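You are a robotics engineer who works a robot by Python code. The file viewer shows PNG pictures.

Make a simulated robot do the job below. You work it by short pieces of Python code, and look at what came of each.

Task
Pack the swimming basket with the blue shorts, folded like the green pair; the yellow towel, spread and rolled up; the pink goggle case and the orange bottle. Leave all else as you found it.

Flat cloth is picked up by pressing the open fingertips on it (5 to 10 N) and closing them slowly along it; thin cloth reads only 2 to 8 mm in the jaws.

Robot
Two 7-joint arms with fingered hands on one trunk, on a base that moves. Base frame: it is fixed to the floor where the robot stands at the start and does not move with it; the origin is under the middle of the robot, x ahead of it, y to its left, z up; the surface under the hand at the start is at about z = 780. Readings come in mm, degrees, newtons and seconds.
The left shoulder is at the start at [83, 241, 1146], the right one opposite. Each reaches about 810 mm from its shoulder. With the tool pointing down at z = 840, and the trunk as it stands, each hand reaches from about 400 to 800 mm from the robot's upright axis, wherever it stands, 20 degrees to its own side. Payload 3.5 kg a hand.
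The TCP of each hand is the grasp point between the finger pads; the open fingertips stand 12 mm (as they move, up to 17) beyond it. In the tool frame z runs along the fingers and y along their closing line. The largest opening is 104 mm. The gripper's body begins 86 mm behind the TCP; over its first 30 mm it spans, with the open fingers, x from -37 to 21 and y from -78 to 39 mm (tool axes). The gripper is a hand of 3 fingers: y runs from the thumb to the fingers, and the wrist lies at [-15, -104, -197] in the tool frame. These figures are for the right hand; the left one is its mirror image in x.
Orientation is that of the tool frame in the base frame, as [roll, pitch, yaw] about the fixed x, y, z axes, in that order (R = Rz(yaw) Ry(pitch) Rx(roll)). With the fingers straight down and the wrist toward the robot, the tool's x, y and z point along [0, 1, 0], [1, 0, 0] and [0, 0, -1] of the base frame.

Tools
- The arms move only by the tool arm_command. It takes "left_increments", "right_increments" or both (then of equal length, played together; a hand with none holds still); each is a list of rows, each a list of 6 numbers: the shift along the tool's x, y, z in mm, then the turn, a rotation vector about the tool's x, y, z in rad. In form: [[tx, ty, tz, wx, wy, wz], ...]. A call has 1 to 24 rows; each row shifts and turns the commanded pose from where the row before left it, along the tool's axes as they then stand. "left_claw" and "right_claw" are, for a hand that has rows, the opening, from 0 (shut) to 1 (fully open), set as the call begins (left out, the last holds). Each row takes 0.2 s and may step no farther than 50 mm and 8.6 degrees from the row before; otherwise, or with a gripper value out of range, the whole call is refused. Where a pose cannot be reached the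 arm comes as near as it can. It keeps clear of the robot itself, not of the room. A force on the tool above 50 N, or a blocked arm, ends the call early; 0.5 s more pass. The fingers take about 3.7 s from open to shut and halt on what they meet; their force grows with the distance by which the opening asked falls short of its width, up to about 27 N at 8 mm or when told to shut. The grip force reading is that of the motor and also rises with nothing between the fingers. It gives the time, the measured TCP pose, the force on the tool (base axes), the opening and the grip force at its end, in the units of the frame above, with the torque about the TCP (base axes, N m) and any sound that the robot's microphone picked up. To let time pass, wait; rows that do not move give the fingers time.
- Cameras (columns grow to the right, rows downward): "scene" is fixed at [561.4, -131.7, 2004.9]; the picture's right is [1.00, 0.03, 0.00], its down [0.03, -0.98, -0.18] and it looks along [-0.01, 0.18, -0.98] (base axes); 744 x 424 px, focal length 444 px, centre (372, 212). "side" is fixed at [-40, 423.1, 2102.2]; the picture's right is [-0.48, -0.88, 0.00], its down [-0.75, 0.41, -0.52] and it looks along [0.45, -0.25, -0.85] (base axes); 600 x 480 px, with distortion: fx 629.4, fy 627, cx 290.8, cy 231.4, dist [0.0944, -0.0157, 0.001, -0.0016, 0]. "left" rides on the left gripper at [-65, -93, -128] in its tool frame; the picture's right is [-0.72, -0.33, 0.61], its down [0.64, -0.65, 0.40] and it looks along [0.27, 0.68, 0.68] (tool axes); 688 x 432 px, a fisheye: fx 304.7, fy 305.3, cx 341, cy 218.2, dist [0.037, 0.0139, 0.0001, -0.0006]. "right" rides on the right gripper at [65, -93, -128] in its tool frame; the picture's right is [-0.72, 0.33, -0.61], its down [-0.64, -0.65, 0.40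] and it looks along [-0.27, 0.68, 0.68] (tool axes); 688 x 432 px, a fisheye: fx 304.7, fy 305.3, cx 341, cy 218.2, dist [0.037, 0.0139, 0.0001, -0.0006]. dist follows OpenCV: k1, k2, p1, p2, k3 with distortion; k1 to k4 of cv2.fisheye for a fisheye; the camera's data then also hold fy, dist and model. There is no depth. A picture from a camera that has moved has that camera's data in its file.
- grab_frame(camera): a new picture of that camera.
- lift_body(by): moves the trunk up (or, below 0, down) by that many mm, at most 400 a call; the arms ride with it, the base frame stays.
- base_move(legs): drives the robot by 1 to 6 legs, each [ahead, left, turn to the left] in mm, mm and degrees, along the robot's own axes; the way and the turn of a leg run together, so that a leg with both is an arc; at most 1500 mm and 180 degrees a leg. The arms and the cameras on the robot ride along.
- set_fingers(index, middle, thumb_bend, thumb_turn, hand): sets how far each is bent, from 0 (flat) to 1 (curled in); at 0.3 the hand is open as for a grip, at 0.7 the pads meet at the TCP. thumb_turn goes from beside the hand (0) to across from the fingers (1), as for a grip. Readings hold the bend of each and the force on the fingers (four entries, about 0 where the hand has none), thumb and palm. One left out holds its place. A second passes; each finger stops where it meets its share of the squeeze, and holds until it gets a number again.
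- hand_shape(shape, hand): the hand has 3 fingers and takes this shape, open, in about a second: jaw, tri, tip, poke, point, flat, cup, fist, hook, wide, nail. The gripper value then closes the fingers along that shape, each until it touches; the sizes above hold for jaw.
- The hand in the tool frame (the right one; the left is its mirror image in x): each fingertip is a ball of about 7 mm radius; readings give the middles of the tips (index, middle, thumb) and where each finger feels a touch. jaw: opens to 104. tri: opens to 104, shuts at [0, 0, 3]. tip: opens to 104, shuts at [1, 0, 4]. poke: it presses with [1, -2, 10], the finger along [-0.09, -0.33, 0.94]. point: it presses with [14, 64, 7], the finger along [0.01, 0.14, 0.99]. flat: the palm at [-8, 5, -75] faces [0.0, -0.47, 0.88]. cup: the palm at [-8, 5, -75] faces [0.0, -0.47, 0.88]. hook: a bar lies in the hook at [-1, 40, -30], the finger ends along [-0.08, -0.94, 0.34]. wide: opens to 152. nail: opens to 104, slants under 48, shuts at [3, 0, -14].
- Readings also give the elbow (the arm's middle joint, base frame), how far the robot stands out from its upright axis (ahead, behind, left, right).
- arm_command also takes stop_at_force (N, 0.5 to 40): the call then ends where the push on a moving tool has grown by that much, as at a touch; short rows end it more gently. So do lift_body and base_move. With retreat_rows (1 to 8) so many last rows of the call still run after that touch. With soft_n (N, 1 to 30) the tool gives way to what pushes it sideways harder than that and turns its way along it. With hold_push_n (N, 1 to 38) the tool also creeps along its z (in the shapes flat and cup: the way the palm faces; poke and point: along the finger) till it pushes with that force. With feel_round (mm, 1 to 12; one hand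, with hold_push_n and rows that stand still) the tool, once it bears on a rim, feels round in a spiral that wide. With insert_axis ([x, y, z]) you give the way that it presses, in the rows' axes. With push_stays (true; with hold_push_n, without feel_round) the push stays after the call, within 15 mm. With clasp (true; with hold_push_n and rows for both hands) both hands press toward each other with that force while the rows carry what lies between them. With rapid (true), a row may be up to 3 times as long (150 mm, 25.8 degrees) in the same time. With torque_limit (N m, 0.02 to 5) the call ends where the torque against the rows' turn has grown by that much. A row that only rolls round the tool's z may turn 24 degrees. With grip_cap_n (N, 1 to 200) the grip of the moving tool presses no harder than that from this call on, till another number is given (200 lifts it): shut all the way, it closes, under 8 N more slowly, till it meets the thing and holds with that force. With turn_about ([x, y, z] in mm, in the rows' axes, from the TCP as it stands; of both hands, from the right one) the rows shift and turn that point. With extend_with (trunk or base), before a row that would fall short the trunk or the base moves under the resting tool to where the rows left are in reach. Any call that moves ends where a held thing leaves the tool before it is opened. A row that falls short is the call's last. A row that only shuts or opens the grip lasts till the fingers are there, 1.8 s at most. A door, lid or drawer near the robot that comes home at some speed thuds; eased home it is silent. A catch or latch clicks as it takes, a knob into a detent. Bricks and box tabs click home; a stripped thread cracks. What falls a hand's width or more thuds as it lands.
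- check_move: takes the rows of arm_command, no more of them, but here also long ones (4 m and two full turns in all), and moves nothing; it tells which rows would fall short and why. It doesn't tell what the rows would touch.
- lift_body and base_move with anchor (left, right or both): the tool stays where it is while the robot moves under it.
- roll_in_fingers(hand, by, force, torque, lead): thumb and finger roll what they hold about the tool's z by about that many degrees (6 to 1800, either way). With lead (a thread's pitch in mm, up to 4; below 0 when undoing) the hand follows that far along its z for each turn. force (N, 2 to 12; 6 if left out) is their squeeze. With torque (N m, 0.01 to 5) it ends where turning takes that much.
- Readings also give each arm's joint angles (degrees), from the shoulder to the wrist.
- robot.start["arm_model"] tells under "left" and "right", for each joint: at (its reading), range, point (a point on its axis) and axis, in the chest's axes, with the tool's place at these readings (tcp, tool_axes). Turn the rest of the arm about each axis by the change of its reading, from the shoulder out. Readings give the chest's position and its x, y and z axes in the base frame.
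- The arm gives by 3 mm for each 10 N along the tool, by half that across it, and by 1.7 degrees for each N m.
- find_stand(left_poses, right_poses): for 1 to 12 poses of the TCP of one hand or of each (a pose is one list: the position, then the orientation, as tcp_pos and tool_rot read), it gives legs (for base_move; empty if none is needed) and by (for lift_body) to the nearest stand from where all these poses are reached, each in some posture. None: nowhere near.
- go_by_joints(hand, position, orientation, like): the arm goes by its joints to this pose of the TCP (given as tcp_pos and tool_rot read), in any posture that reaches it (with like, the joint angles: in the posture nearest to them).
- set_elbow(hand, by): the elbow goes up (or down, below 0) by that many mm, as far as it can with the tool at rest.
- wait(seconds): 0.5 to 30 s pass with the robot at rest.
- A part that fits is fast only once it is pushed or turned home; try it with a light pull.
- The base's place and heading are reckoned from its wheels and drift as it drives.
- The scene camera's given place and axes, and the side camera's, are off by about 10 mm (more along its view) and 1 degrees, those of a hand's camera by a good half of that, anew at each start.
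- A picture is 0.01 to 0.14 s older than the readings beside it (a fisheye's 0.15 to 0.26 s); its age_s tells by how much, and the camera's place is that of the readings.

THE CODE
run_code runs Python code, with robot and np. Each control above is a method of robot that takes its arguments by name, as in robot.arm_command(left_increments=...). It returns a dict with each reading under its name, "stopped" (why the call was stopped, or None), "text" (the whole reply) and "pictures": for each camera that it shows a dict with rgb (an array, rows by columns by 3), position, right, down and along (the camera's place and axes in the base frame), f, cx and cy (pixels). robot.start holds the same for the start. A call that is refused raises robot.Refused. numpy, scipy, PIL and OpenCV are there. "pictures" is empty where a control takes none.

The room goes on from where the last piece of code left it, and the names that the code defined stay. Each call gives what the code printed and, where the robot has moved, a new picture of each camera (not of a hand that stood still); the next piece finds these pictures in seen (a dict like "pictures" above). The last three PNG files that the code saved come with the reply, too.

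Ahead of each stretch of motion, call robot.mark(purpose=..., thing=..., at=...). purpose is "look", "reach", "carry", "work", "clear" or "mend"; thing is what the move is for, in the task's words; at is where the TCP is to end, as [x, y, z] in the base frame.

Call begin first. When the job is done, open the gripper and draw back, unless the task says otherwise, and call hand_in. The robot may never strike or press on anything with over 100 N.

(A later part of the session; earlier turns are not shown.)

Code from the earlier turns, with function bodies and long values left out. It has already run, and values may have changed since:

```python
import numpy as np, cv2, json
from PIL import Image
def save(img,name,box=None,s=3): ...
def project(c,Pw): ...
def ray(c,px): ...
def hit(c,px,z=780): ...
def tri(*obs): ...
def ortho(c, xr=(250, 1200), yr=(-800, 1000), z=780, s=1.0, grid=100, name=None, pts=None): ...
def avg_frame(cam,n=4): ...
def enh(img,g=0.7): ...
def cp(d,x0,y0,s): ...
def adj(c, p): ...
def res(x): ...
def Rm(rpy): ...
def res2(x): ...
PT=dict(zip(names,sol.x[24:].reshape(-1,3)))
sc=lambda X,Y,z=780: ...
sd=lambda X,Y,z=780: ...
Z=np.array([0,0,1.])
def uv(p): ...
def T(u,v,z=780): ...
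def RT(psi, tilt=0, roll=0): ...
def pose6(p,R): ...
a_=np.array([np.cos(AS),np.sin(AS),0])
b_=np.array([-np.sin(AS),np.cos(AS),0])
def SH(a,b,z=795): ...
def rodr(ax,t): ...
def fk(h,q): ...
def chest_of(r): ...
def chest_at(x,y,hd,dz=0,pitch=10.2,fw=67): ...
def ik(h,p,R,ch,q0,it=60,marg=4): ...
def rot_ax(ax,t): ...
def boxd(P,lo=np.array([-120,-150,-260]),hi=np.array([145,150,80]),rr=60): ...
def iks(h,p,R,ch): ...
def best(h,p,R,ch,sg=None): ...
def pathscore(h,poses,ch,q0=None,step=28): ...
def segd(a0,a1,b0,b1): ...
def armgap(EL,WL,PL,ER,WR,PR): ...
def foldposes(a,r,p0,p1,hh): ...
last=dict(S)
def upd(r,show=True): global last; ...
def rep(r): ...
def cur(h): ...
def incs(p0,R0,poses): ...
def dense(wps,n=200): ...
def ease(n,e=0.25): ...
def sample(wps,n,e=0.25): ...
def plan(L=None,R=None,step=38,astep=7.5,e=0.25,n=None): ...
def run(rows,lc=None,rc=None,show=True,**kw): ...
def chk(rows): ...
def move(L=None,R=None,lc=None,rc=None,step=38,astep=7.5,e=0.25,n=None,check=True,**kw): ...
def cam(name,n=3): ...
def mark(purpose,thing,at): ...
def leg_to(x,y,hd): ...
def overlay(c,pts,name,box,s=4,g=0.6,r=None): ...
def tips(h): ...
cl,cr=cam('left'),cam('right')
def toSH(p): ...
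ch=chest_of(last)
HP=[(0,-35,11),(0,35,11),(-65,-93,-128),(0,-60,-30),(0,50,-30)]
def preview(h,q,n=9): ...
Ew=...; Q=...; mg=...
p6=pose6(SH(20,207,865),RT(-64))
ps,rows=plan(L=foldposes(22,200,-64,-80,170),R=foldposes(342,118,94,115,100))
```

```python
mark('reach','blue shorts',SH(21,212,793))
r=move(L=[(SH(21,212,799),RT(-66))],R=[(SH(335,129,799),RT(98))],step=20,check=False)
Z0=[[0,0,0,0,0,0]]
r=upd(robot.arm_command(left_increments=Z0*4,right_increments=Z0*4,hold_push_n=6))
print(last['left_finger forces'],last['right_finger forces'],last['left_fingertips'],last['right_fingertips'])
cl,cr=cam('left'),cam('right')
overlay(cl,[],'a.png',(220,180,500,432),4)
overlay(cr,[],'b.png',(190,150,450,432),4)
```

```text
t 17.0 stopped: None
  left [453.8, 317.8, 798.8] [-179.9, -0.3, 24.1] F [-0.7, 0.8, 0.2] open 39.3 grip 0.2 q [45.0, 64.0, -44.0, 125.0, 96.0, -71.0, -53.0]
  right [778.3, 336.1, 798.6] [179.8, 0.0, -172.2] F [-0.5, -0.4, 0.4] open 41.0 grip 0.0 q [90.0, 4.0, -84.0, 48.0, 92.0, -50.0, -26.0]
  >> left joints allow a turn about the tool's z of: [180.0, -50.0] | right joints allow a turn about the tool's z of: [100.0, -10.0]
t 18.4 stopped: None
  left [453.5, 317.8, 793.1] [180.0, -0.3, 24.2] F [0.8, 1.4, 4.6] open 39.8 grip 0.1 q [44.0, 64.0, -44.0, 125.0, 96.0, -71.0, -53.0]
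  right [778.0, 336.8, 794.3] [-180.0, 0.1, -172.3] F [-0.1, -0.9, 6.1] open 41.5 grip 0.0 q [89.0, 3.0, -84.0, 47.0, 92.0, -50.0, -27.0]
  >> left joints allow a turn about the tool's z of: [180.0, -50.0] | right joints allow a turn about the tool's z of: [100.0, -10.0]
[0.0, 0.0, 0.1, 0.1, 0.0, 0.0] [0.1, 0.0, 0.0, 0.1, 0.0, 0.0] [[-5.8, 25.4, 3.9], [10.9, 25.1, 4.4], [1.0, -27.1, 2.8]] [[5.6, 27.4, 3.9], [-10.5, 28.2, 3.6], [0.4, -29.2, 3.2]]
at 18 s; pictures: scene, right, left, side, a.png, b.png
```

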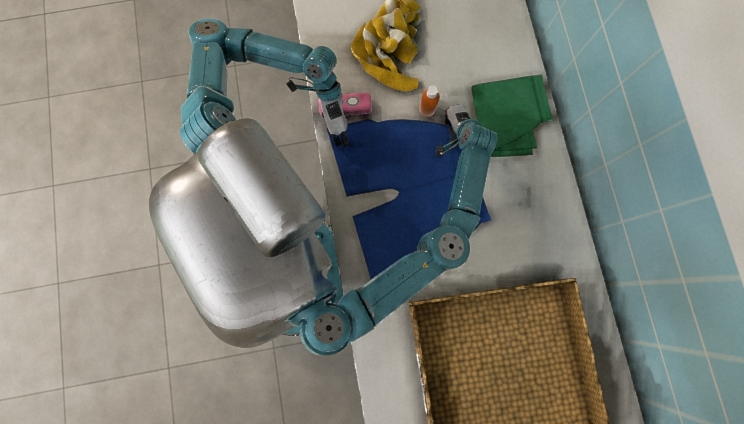

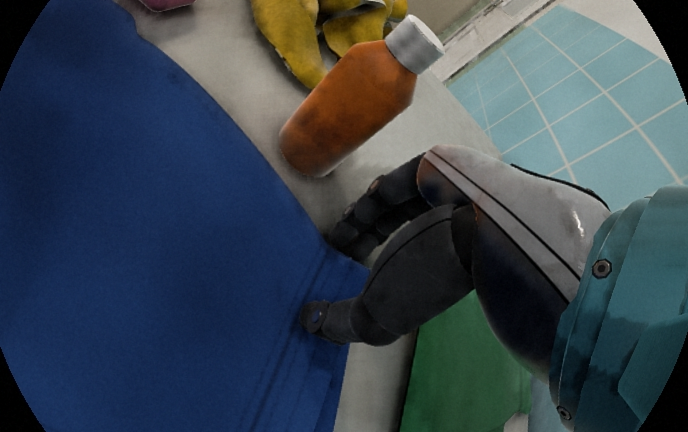

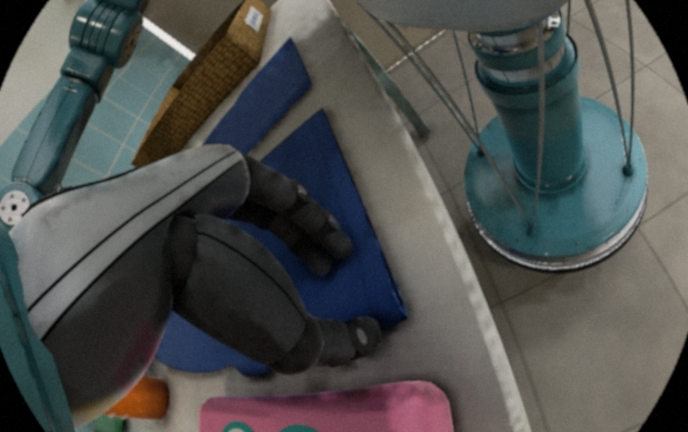

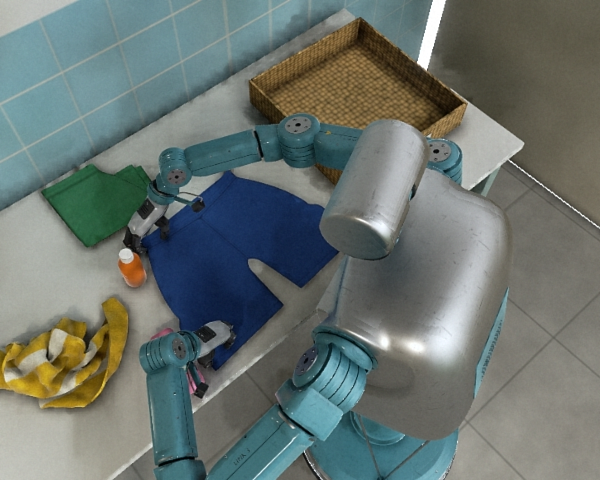

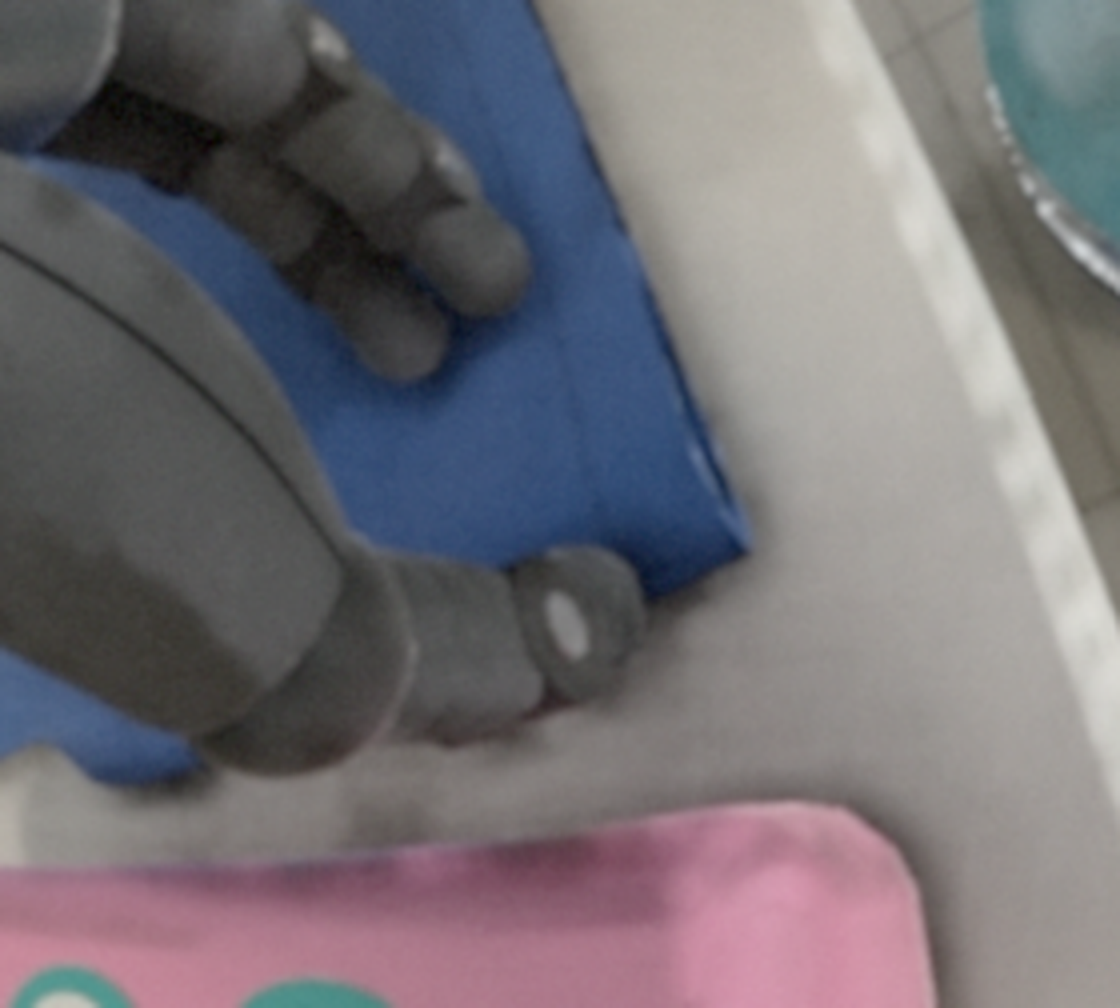

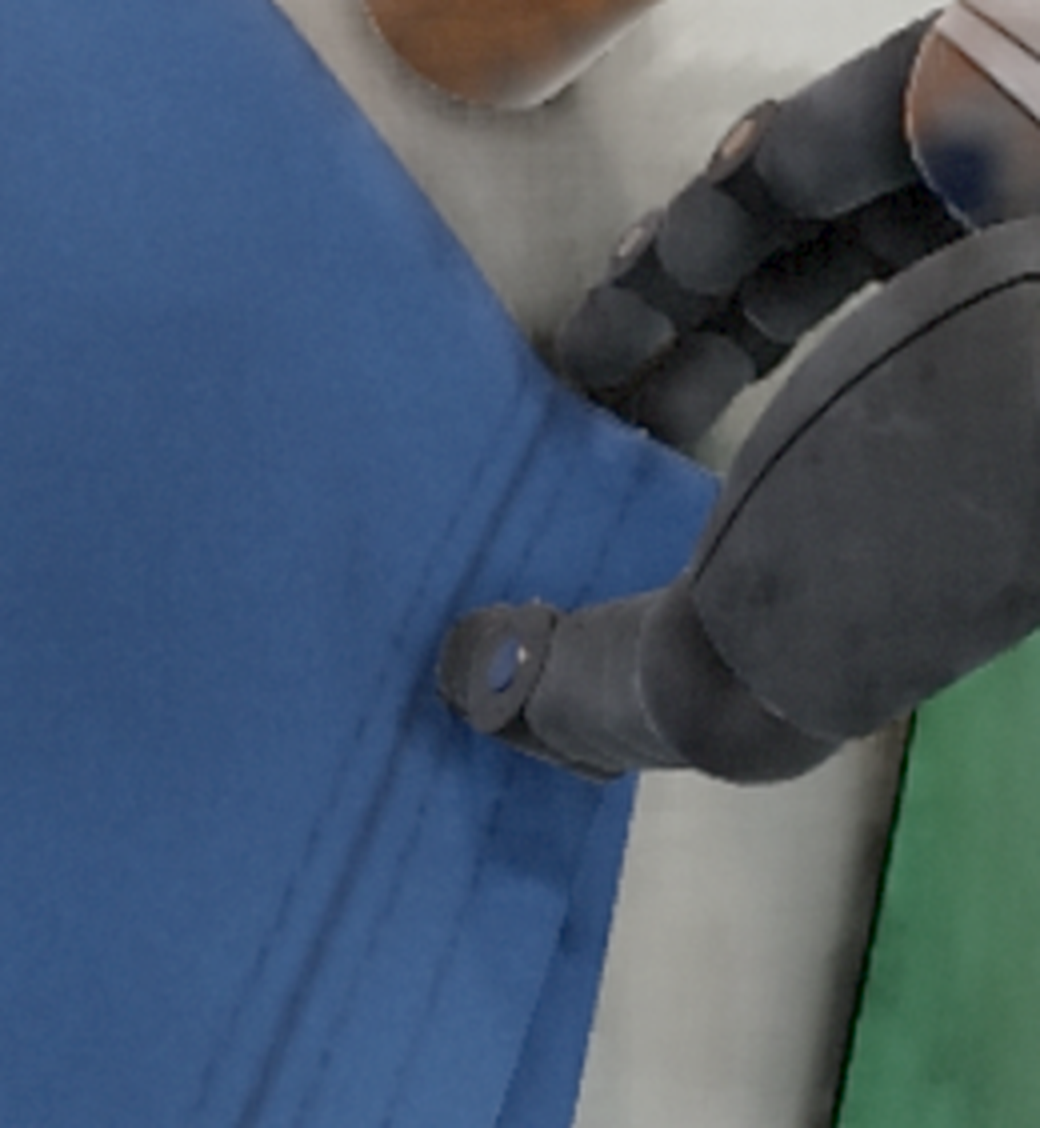

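```python
mark('work','blue shorts',SH(21,198,793))
r=upd(robot.arm_command(left_increments=[[0,2,0,0,0,0]]*7+Z0*4,right_increments=[[0,-2,0,0,0,0]]*7+Z0*4,left_claw=0,right_claw=0,hold_push_n=6))
print(last['left_finger forces'],last['right_finger forces'],last['left_fingertips'],last['right_fingertips'])
cl,cr=cam('left'),cam('right')
overlay(cl,[],'a.png',(220,180,500,432),4)
overlay(cr,[],'b.png',(190,150,450,432),4)
```

```text
t 21.1 stopped: None
  left [460.1, 305.3, 793.9] [-180.0, -0.5, 24.2] F [0.5, 0.9, 4.4] open 0.0 grip 27.4 q [45.0, 62.0, -45.0, 126.0, 93.0, -71.0, -50.0]
  right [779.5, 322.8, 794.7] [179.8, 0.0, -172.3] F [-1.4, -1.2, 6.0] open 0.0 grip 26.9 q [89.0, 7.0, -85.0, 53.0, 91.0, -50.0, -24.0]
  >> left joints allow a turn about the tool's z of: [180.0, -50.0] | right joints allow a turn about the tool's z of: [110.0, -20.0]
[0.0, 0.0, 0.0, 0.1, 0.0, 0.1] [0.0, 0.1, 0.0, 0.0, 0.0, 0.0] [[-7.1, 4.3, 4.1], [9.1, 3.7, 4.6], [0.7, -8.4, 3.1]] [[6.3, 2.6, 3.5], [-9.1, 4.3, 4.1], [-0.4, -13.8, 3.7]]
at 21 s; pictures: scene, right, left, side, a.png, b.png
```

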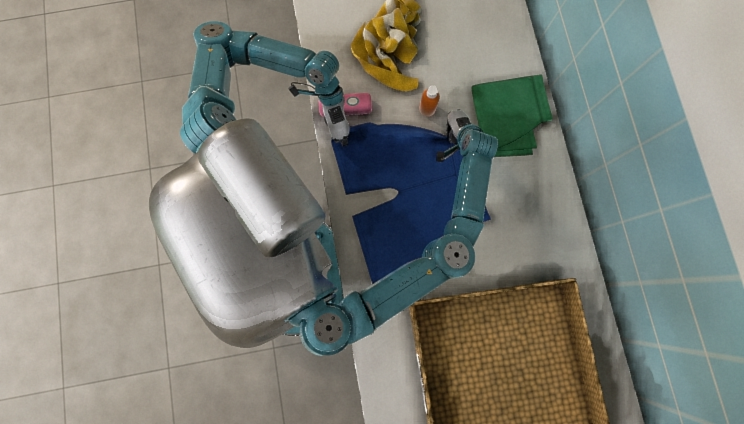

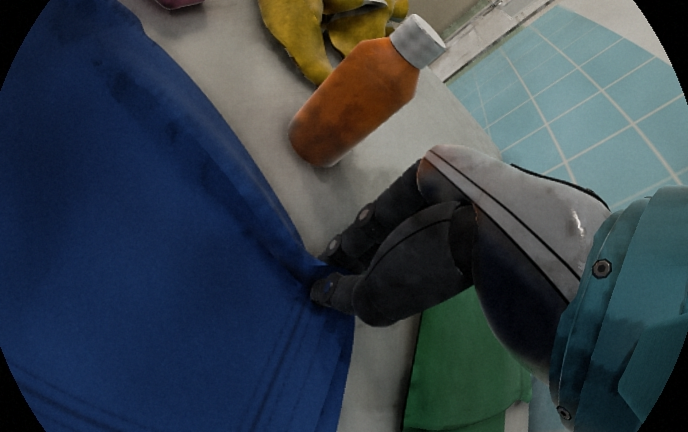

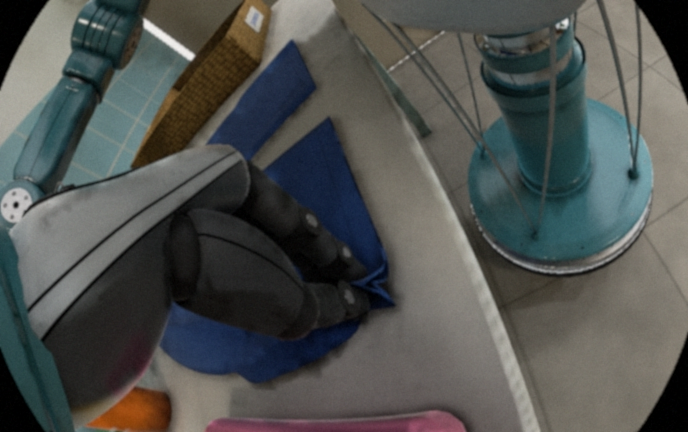

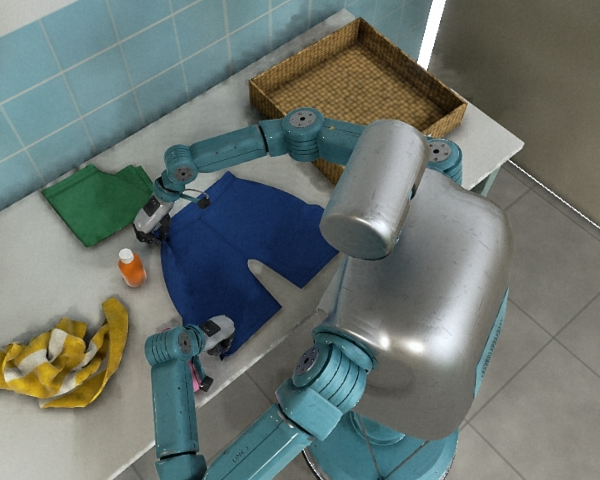

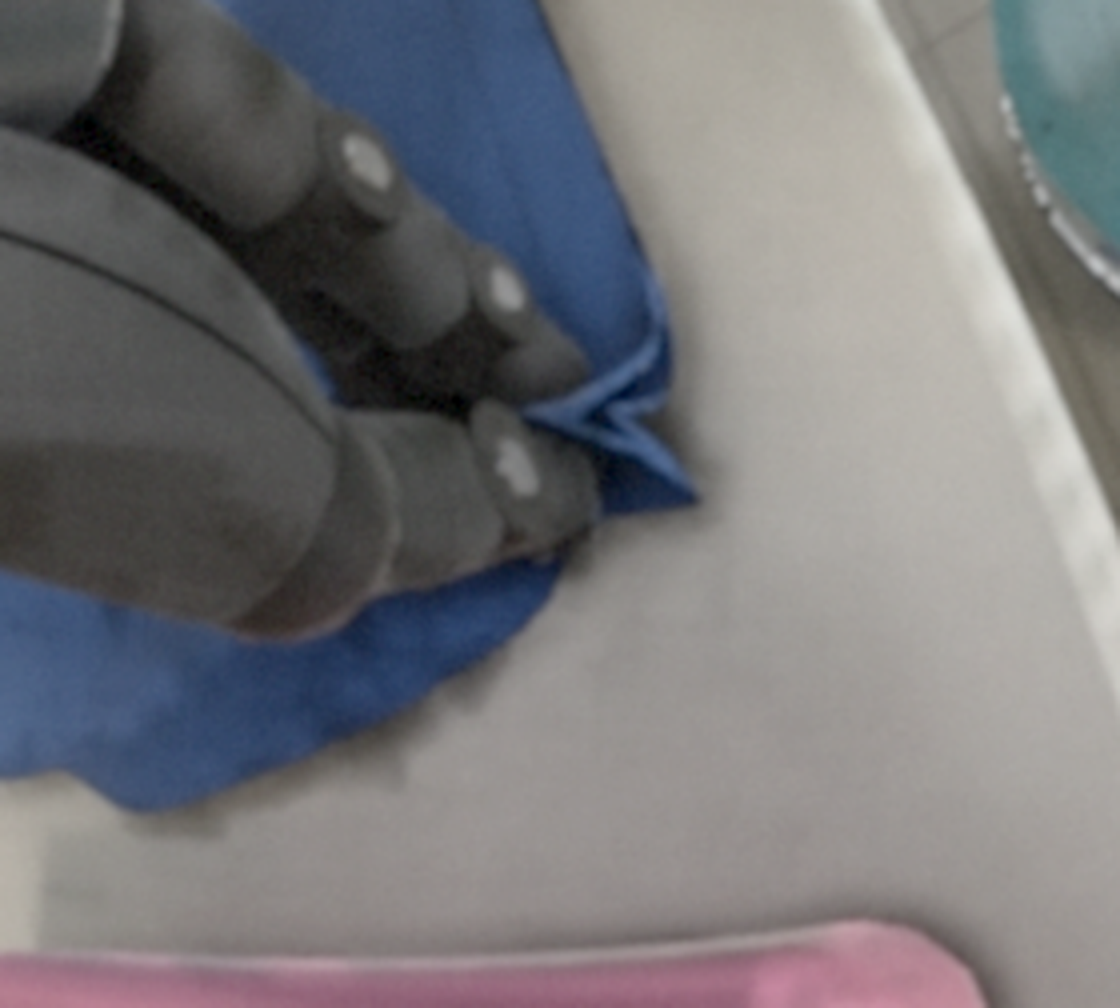

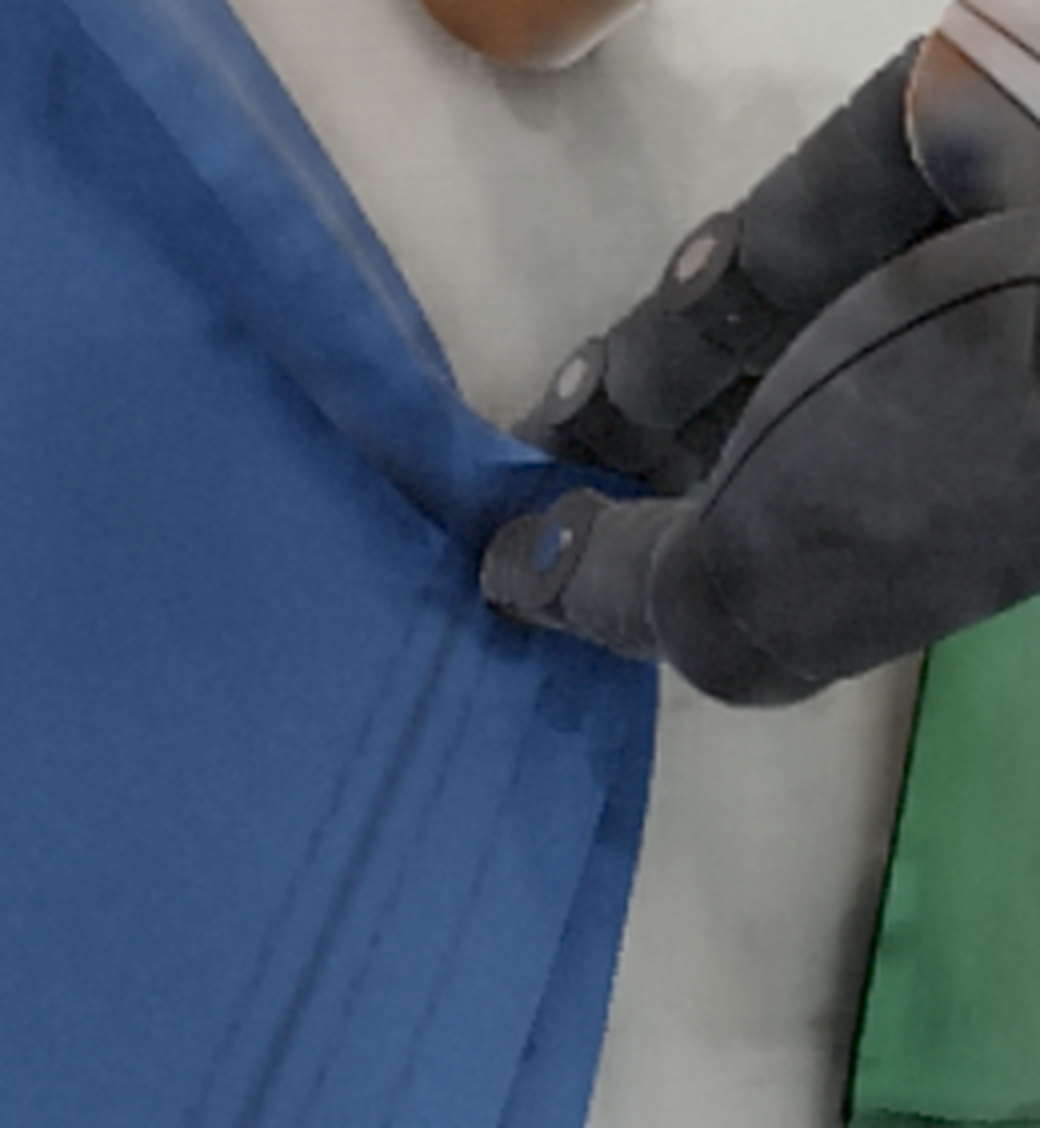

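```python
print(toSH(cur('left')[0]),toSH(cur('right')[0]))
def arcL(t): return (SH(22,197*np.cos(t),794+178*np.sin(t)),RT(-66-12*t/np.pi))
def arcR(t): return (SH(333,115*np.cos(t),795+98*np.sin(t)),RT(98+18*t/np.pi))
tt=np.radians(np.linspace(0,130,15))[1:]
PL=[arcL(t) for t in tt]; PR=[arcR(t) for t in tt]
mark('work','blue shorts',SH(22,-200,800))
f=np.radians(130)*ease(20,0.2)
rows={'left':incs(*cur('left'),[arcL(t) for t in f]),'right':incs(*cur('right'),[arcR(t) for t in f])}
if chk(rows): run(rows)
```

```text
[ 23.4 197.8 793.9] [332.5 115.7 794.7]
every row is in reach
t 25.6 stopped: None
  left [558.4, -4.5, 927.8] [179.8, 0.6, 15.4] F [-0.5, 0.5, 0.6] open 0.0 grip 26.9 q [83.0, 1.0, -69.0, 118.0, 79.0, -80.0, 3.0]
  right [838.9, 142.5, 866.9] [180.0, 0.4, -159.1] F [-0.9, -0.3, 0.1] open 0.0 grip 27.2 q [91.0, 40.0, -76.0, 80.0, 104.0, -65.0, -43.0]
  >> left joints allow a turn about the tool's z of: [90.0, -10.0] | right joints allow a turn about the tool's z of: [210.0, -60.0]
at 26 s; pictures: scene, right, left, side
```

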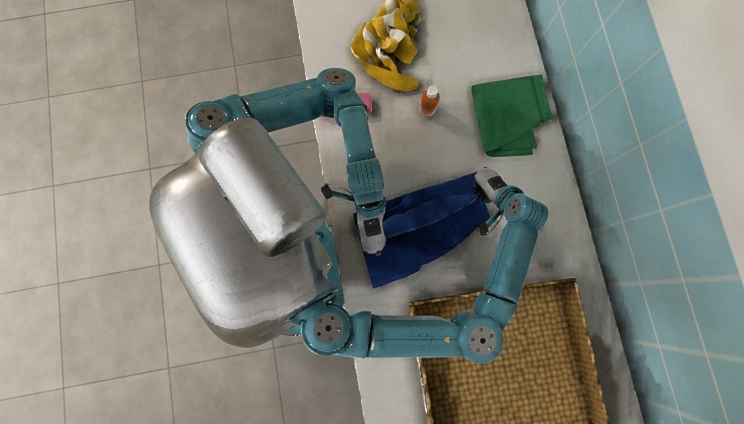

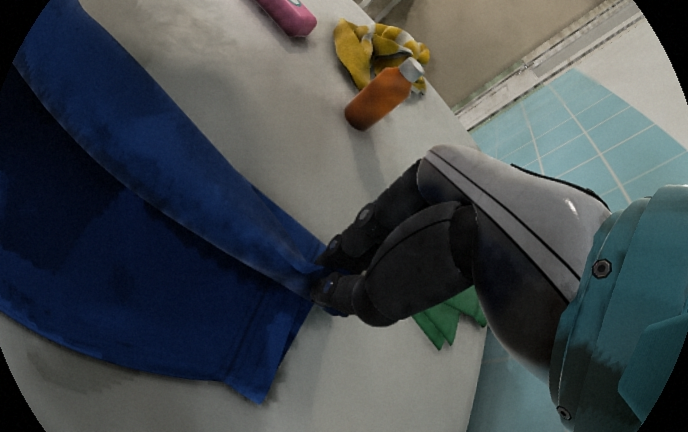

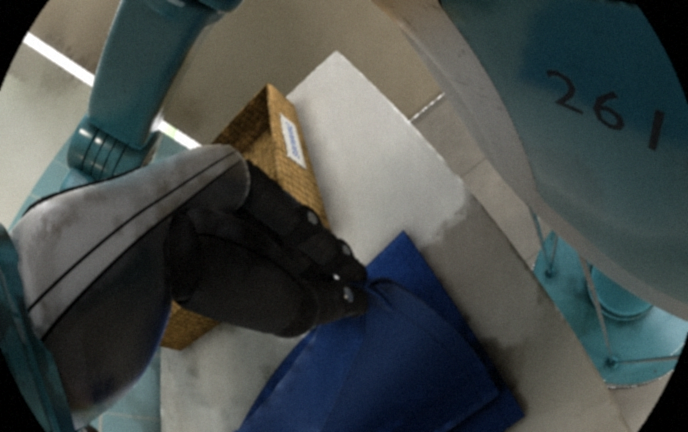

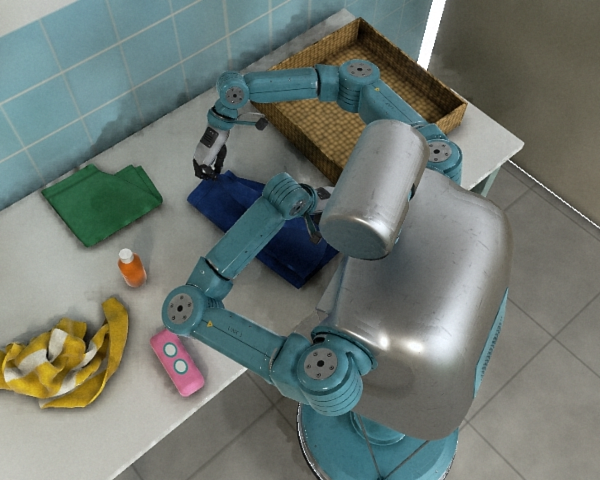

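```python
cs,cd,cl,cr=cam('scene'),cam('side'),cam('left'),cam('right')
def orthoF(c,org,ax,ar,br,z=784,s=2.0,grid=50,g=0.6,pts=None):
    # top view in a frame: up = ax, left = z x ax
    bx=np.cross(Z,ax); A_=np.arange(ar[1],ar[0],-1/s); B_=np.arange(br[1],br[0],-1/s); B,A=np.meshgrid(B_,A_)
    Pw=np.r_[org[:2],z]+A[...,None]*ax+B[...,None]*bx; q=project(c,Pw).astype(np.float32)
    im=enh(cv2.remap(c['rgb'],q[...,0],q[...,1],cv2.INTER_CUBIC),g); ov=im.copy()
    for a in range(int(np.ceil(ar[0]/grid))*grid,int(ar[1])+1,grid):
        r=int((ar[1]-a)*s); cv2.line(ov,(0,r),(im.shape[1],r),(255,255,255),1)
        for I in(im,ov): cv2.putText(I,str(a),(2,r-2),0,0.45,(255,0,0),1)
    for b in range(int(np.ceil(br[0]/grid))*grid,int(br[1])+1,grid):
        q=int((br[1]-b)*s); cv2.line(ov,(q,0),(q,im.shape[0]),(255,255,255),1)
        for I in(im,ov): cv2.putText(I,str(b),(q+2,12),0,0.45,(255,0,0),1)
    im=cv2.addWeighted(im,0.78,ov,0.22,0)
    for p in (pts if pts is not None else []):
        d=np.asarray(p)[:2]-org[:2]; cv2.circle(im,(int((br[1]-d@bx[:2])*s),int((ar[1]-d@ax[:2])*s)),5,(255,0,255),1)
    return im
O_S=np.array([499,110,0.])
def oS(c,**k): return orthoF(c,O_S,a_,(-60,420),(-300,100),**k)
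Image.fromarray(np.hstack([oS(cs),oS(cd)])).save('a.png')
Image.fromarray(np.hstack([oS(cl),oS(cr)])).save('b.png')
```

```text
at 26 s; pictures: a.png, b.png
```

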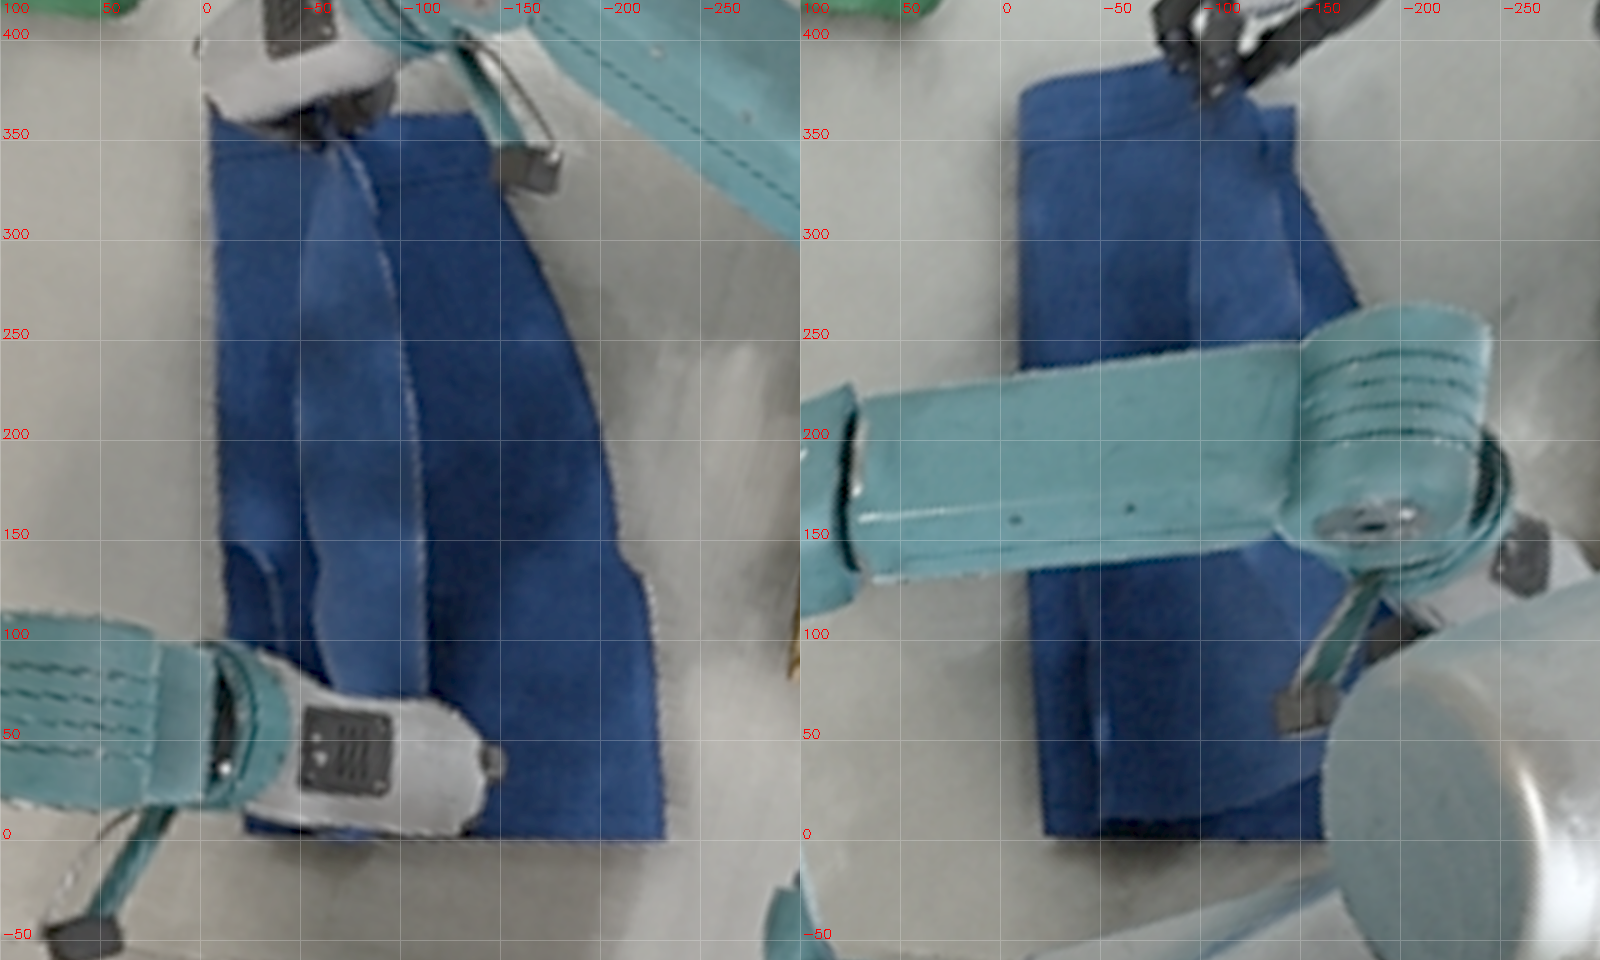

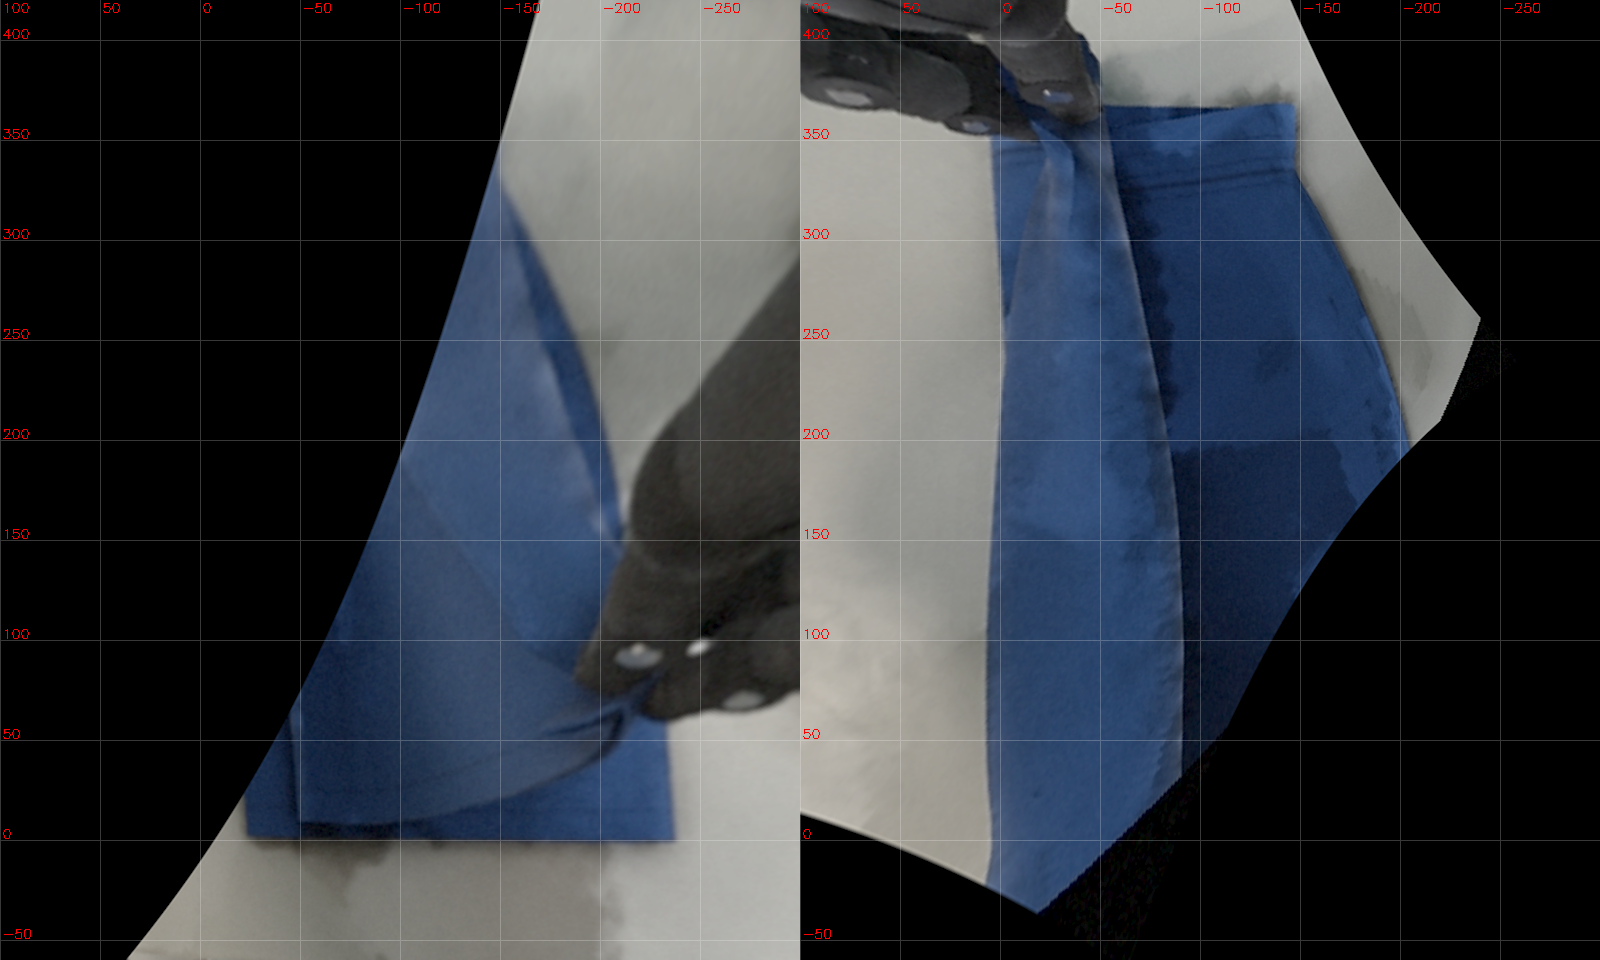

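```python
mark('work','blue shorts',SH(22,-182,806))
L=[(SH(22,-160,875),RT(-76,-4)),(SH(21,-182,808),RT(-78,-10))]
R=[(SH(334,-92,840),RT(112,8)),(SH(335,-103,808),RT(114,15))]
r=move(L=L,R=R,step=22)
cs,cd,cl,cr=cam('scene'),cam('side'),cam('left'),cam('right')
Image.fromarray(np.hstack([oS(cs),oS(cd)])).save('a.png')
Image.fromarray(np.hstack([oS(cl),oS(cr)])).save('b.png')
```

```text
every row is in reach
t 27.9 stopped: None
  left [575.9, -54.8, 807.6] [-169.9, -0.6, 11.9] F [0.1, -0.2, 1.4] open 0.0 grip 27.0 q [86.0, -11.0, -92.0, 102.0, 72.0, -68.0, 1.0]
  right [849.6, 115.0, 808.7] [165.4, -0.2, -155.6] F [-1.4, -0.3, -0.2] open 0.0 grip 27.3 q [76.0, 44.0, -68.0, 74.0, 118.0, -61.0, -68.0]
  >> left joints allow a turn about the tool's z of: [50.0, 0.0] | right joints allow a turn about the tool's z of: [40.0, -70.0]
at 28 s; pictures: scene, right, left, side, a.png, b.png
```

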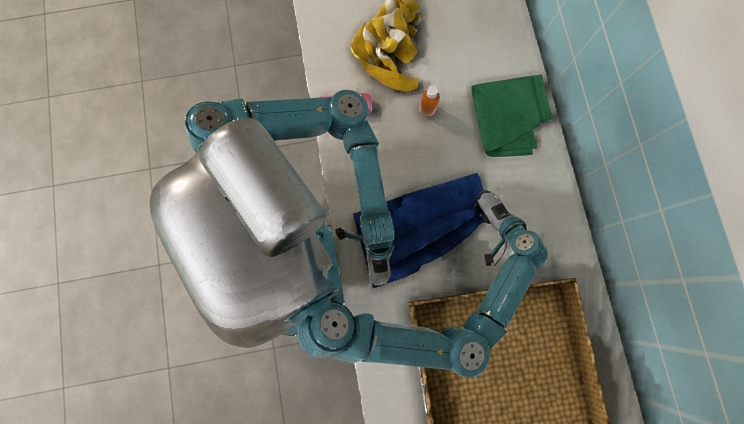

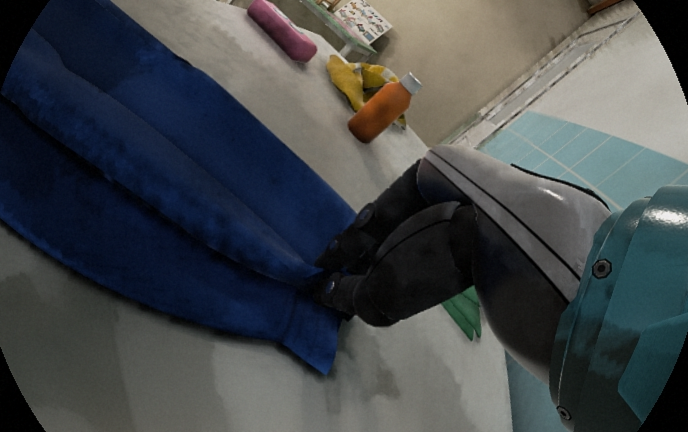

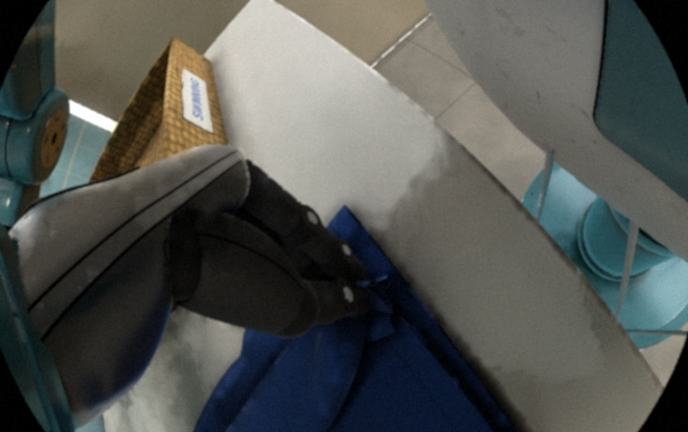

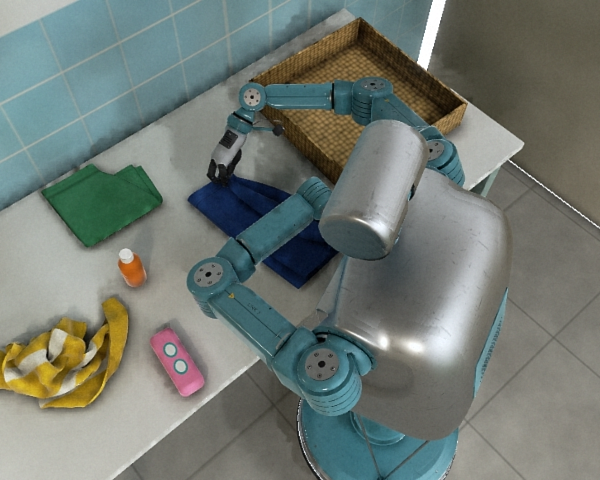

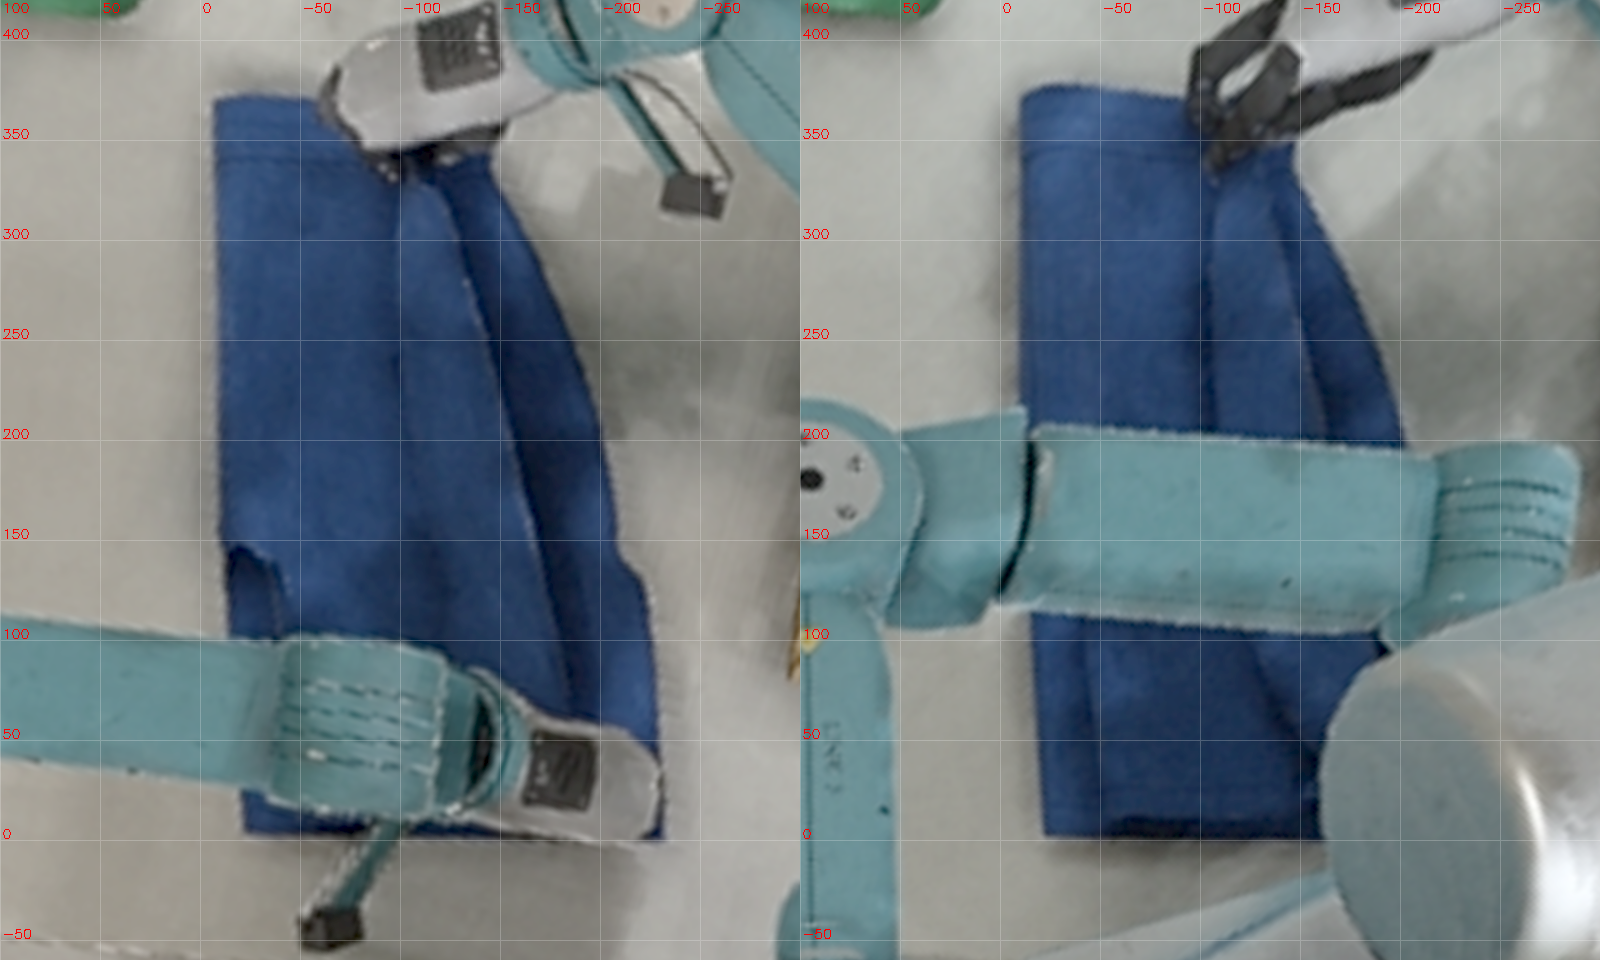

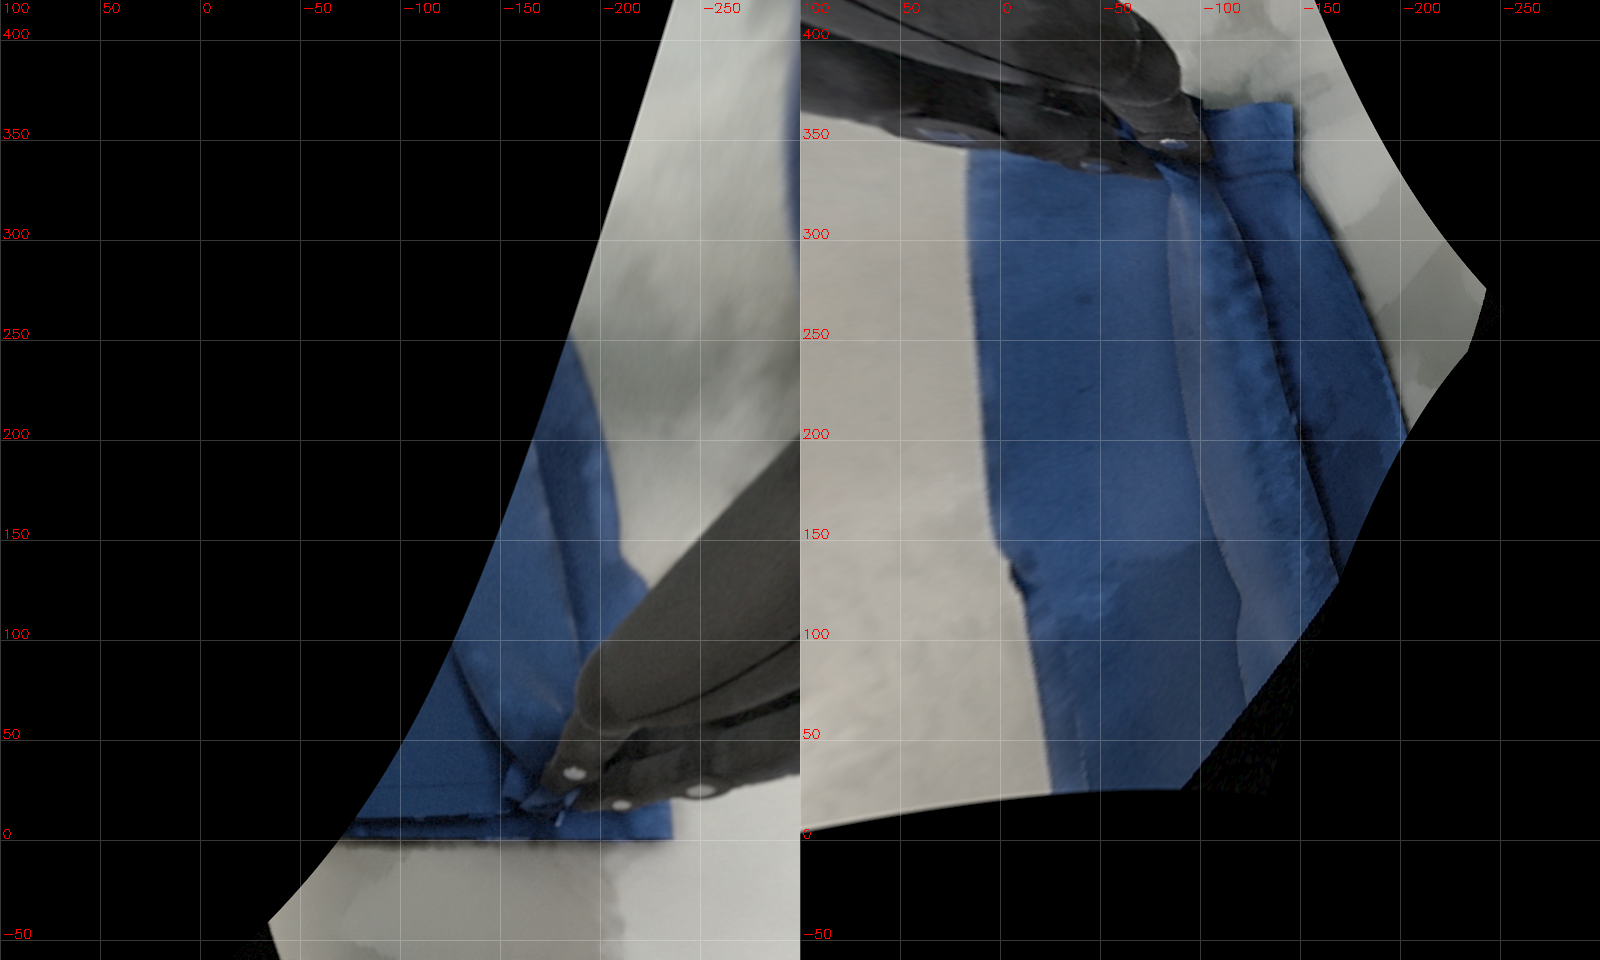

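```python
mark('clear','blue shorts',SH(22,-185,806))
r=upd(robot.arm_command(left_increments=Z0*5,right_increments=Z0*5,left_claw=0.25,right_claw=0.25))
cs,cd,cl,cr=cam('scene'),cam('side'),cam('left'),cam('right')
Image.fromarray(np.hstack([oS(cs),oS(cd)])).save('a.png')
overlay(cl,[],'b.png',(180,180,520,432),3.5,0.5)
overlay(cr,[],'c.png',(0,0,450,432),2.6,0.5)
```

```text
t 29.7 stopped: None
  left [575.8, -54.7, 807.6] [-169.9, -0.6, 11.9] F [-0.1, 0.1, 0.7] open 25.8 grip 0.0 q [86.0, -11.0, -92.0, 102.0, 72.0, -68.0, 1.0]
  right [849.8, 115.0, 808.7] [165.4, -0.2, -155.6] F [-0.8, -0.1, 0.0] open 28.4 grip 0.0 q [76.0, 44.0, -68.0, 74.0, 118.0, -61.0, -68.0]
  >> left joints allow a turn about the tool's z of: [50.0, 0.0] | right joints allow a turn about the tool's z of: [40.0, -70.0]
at 30 s; pictures: scene, right, left, side, a.png, b.png, c.png
```

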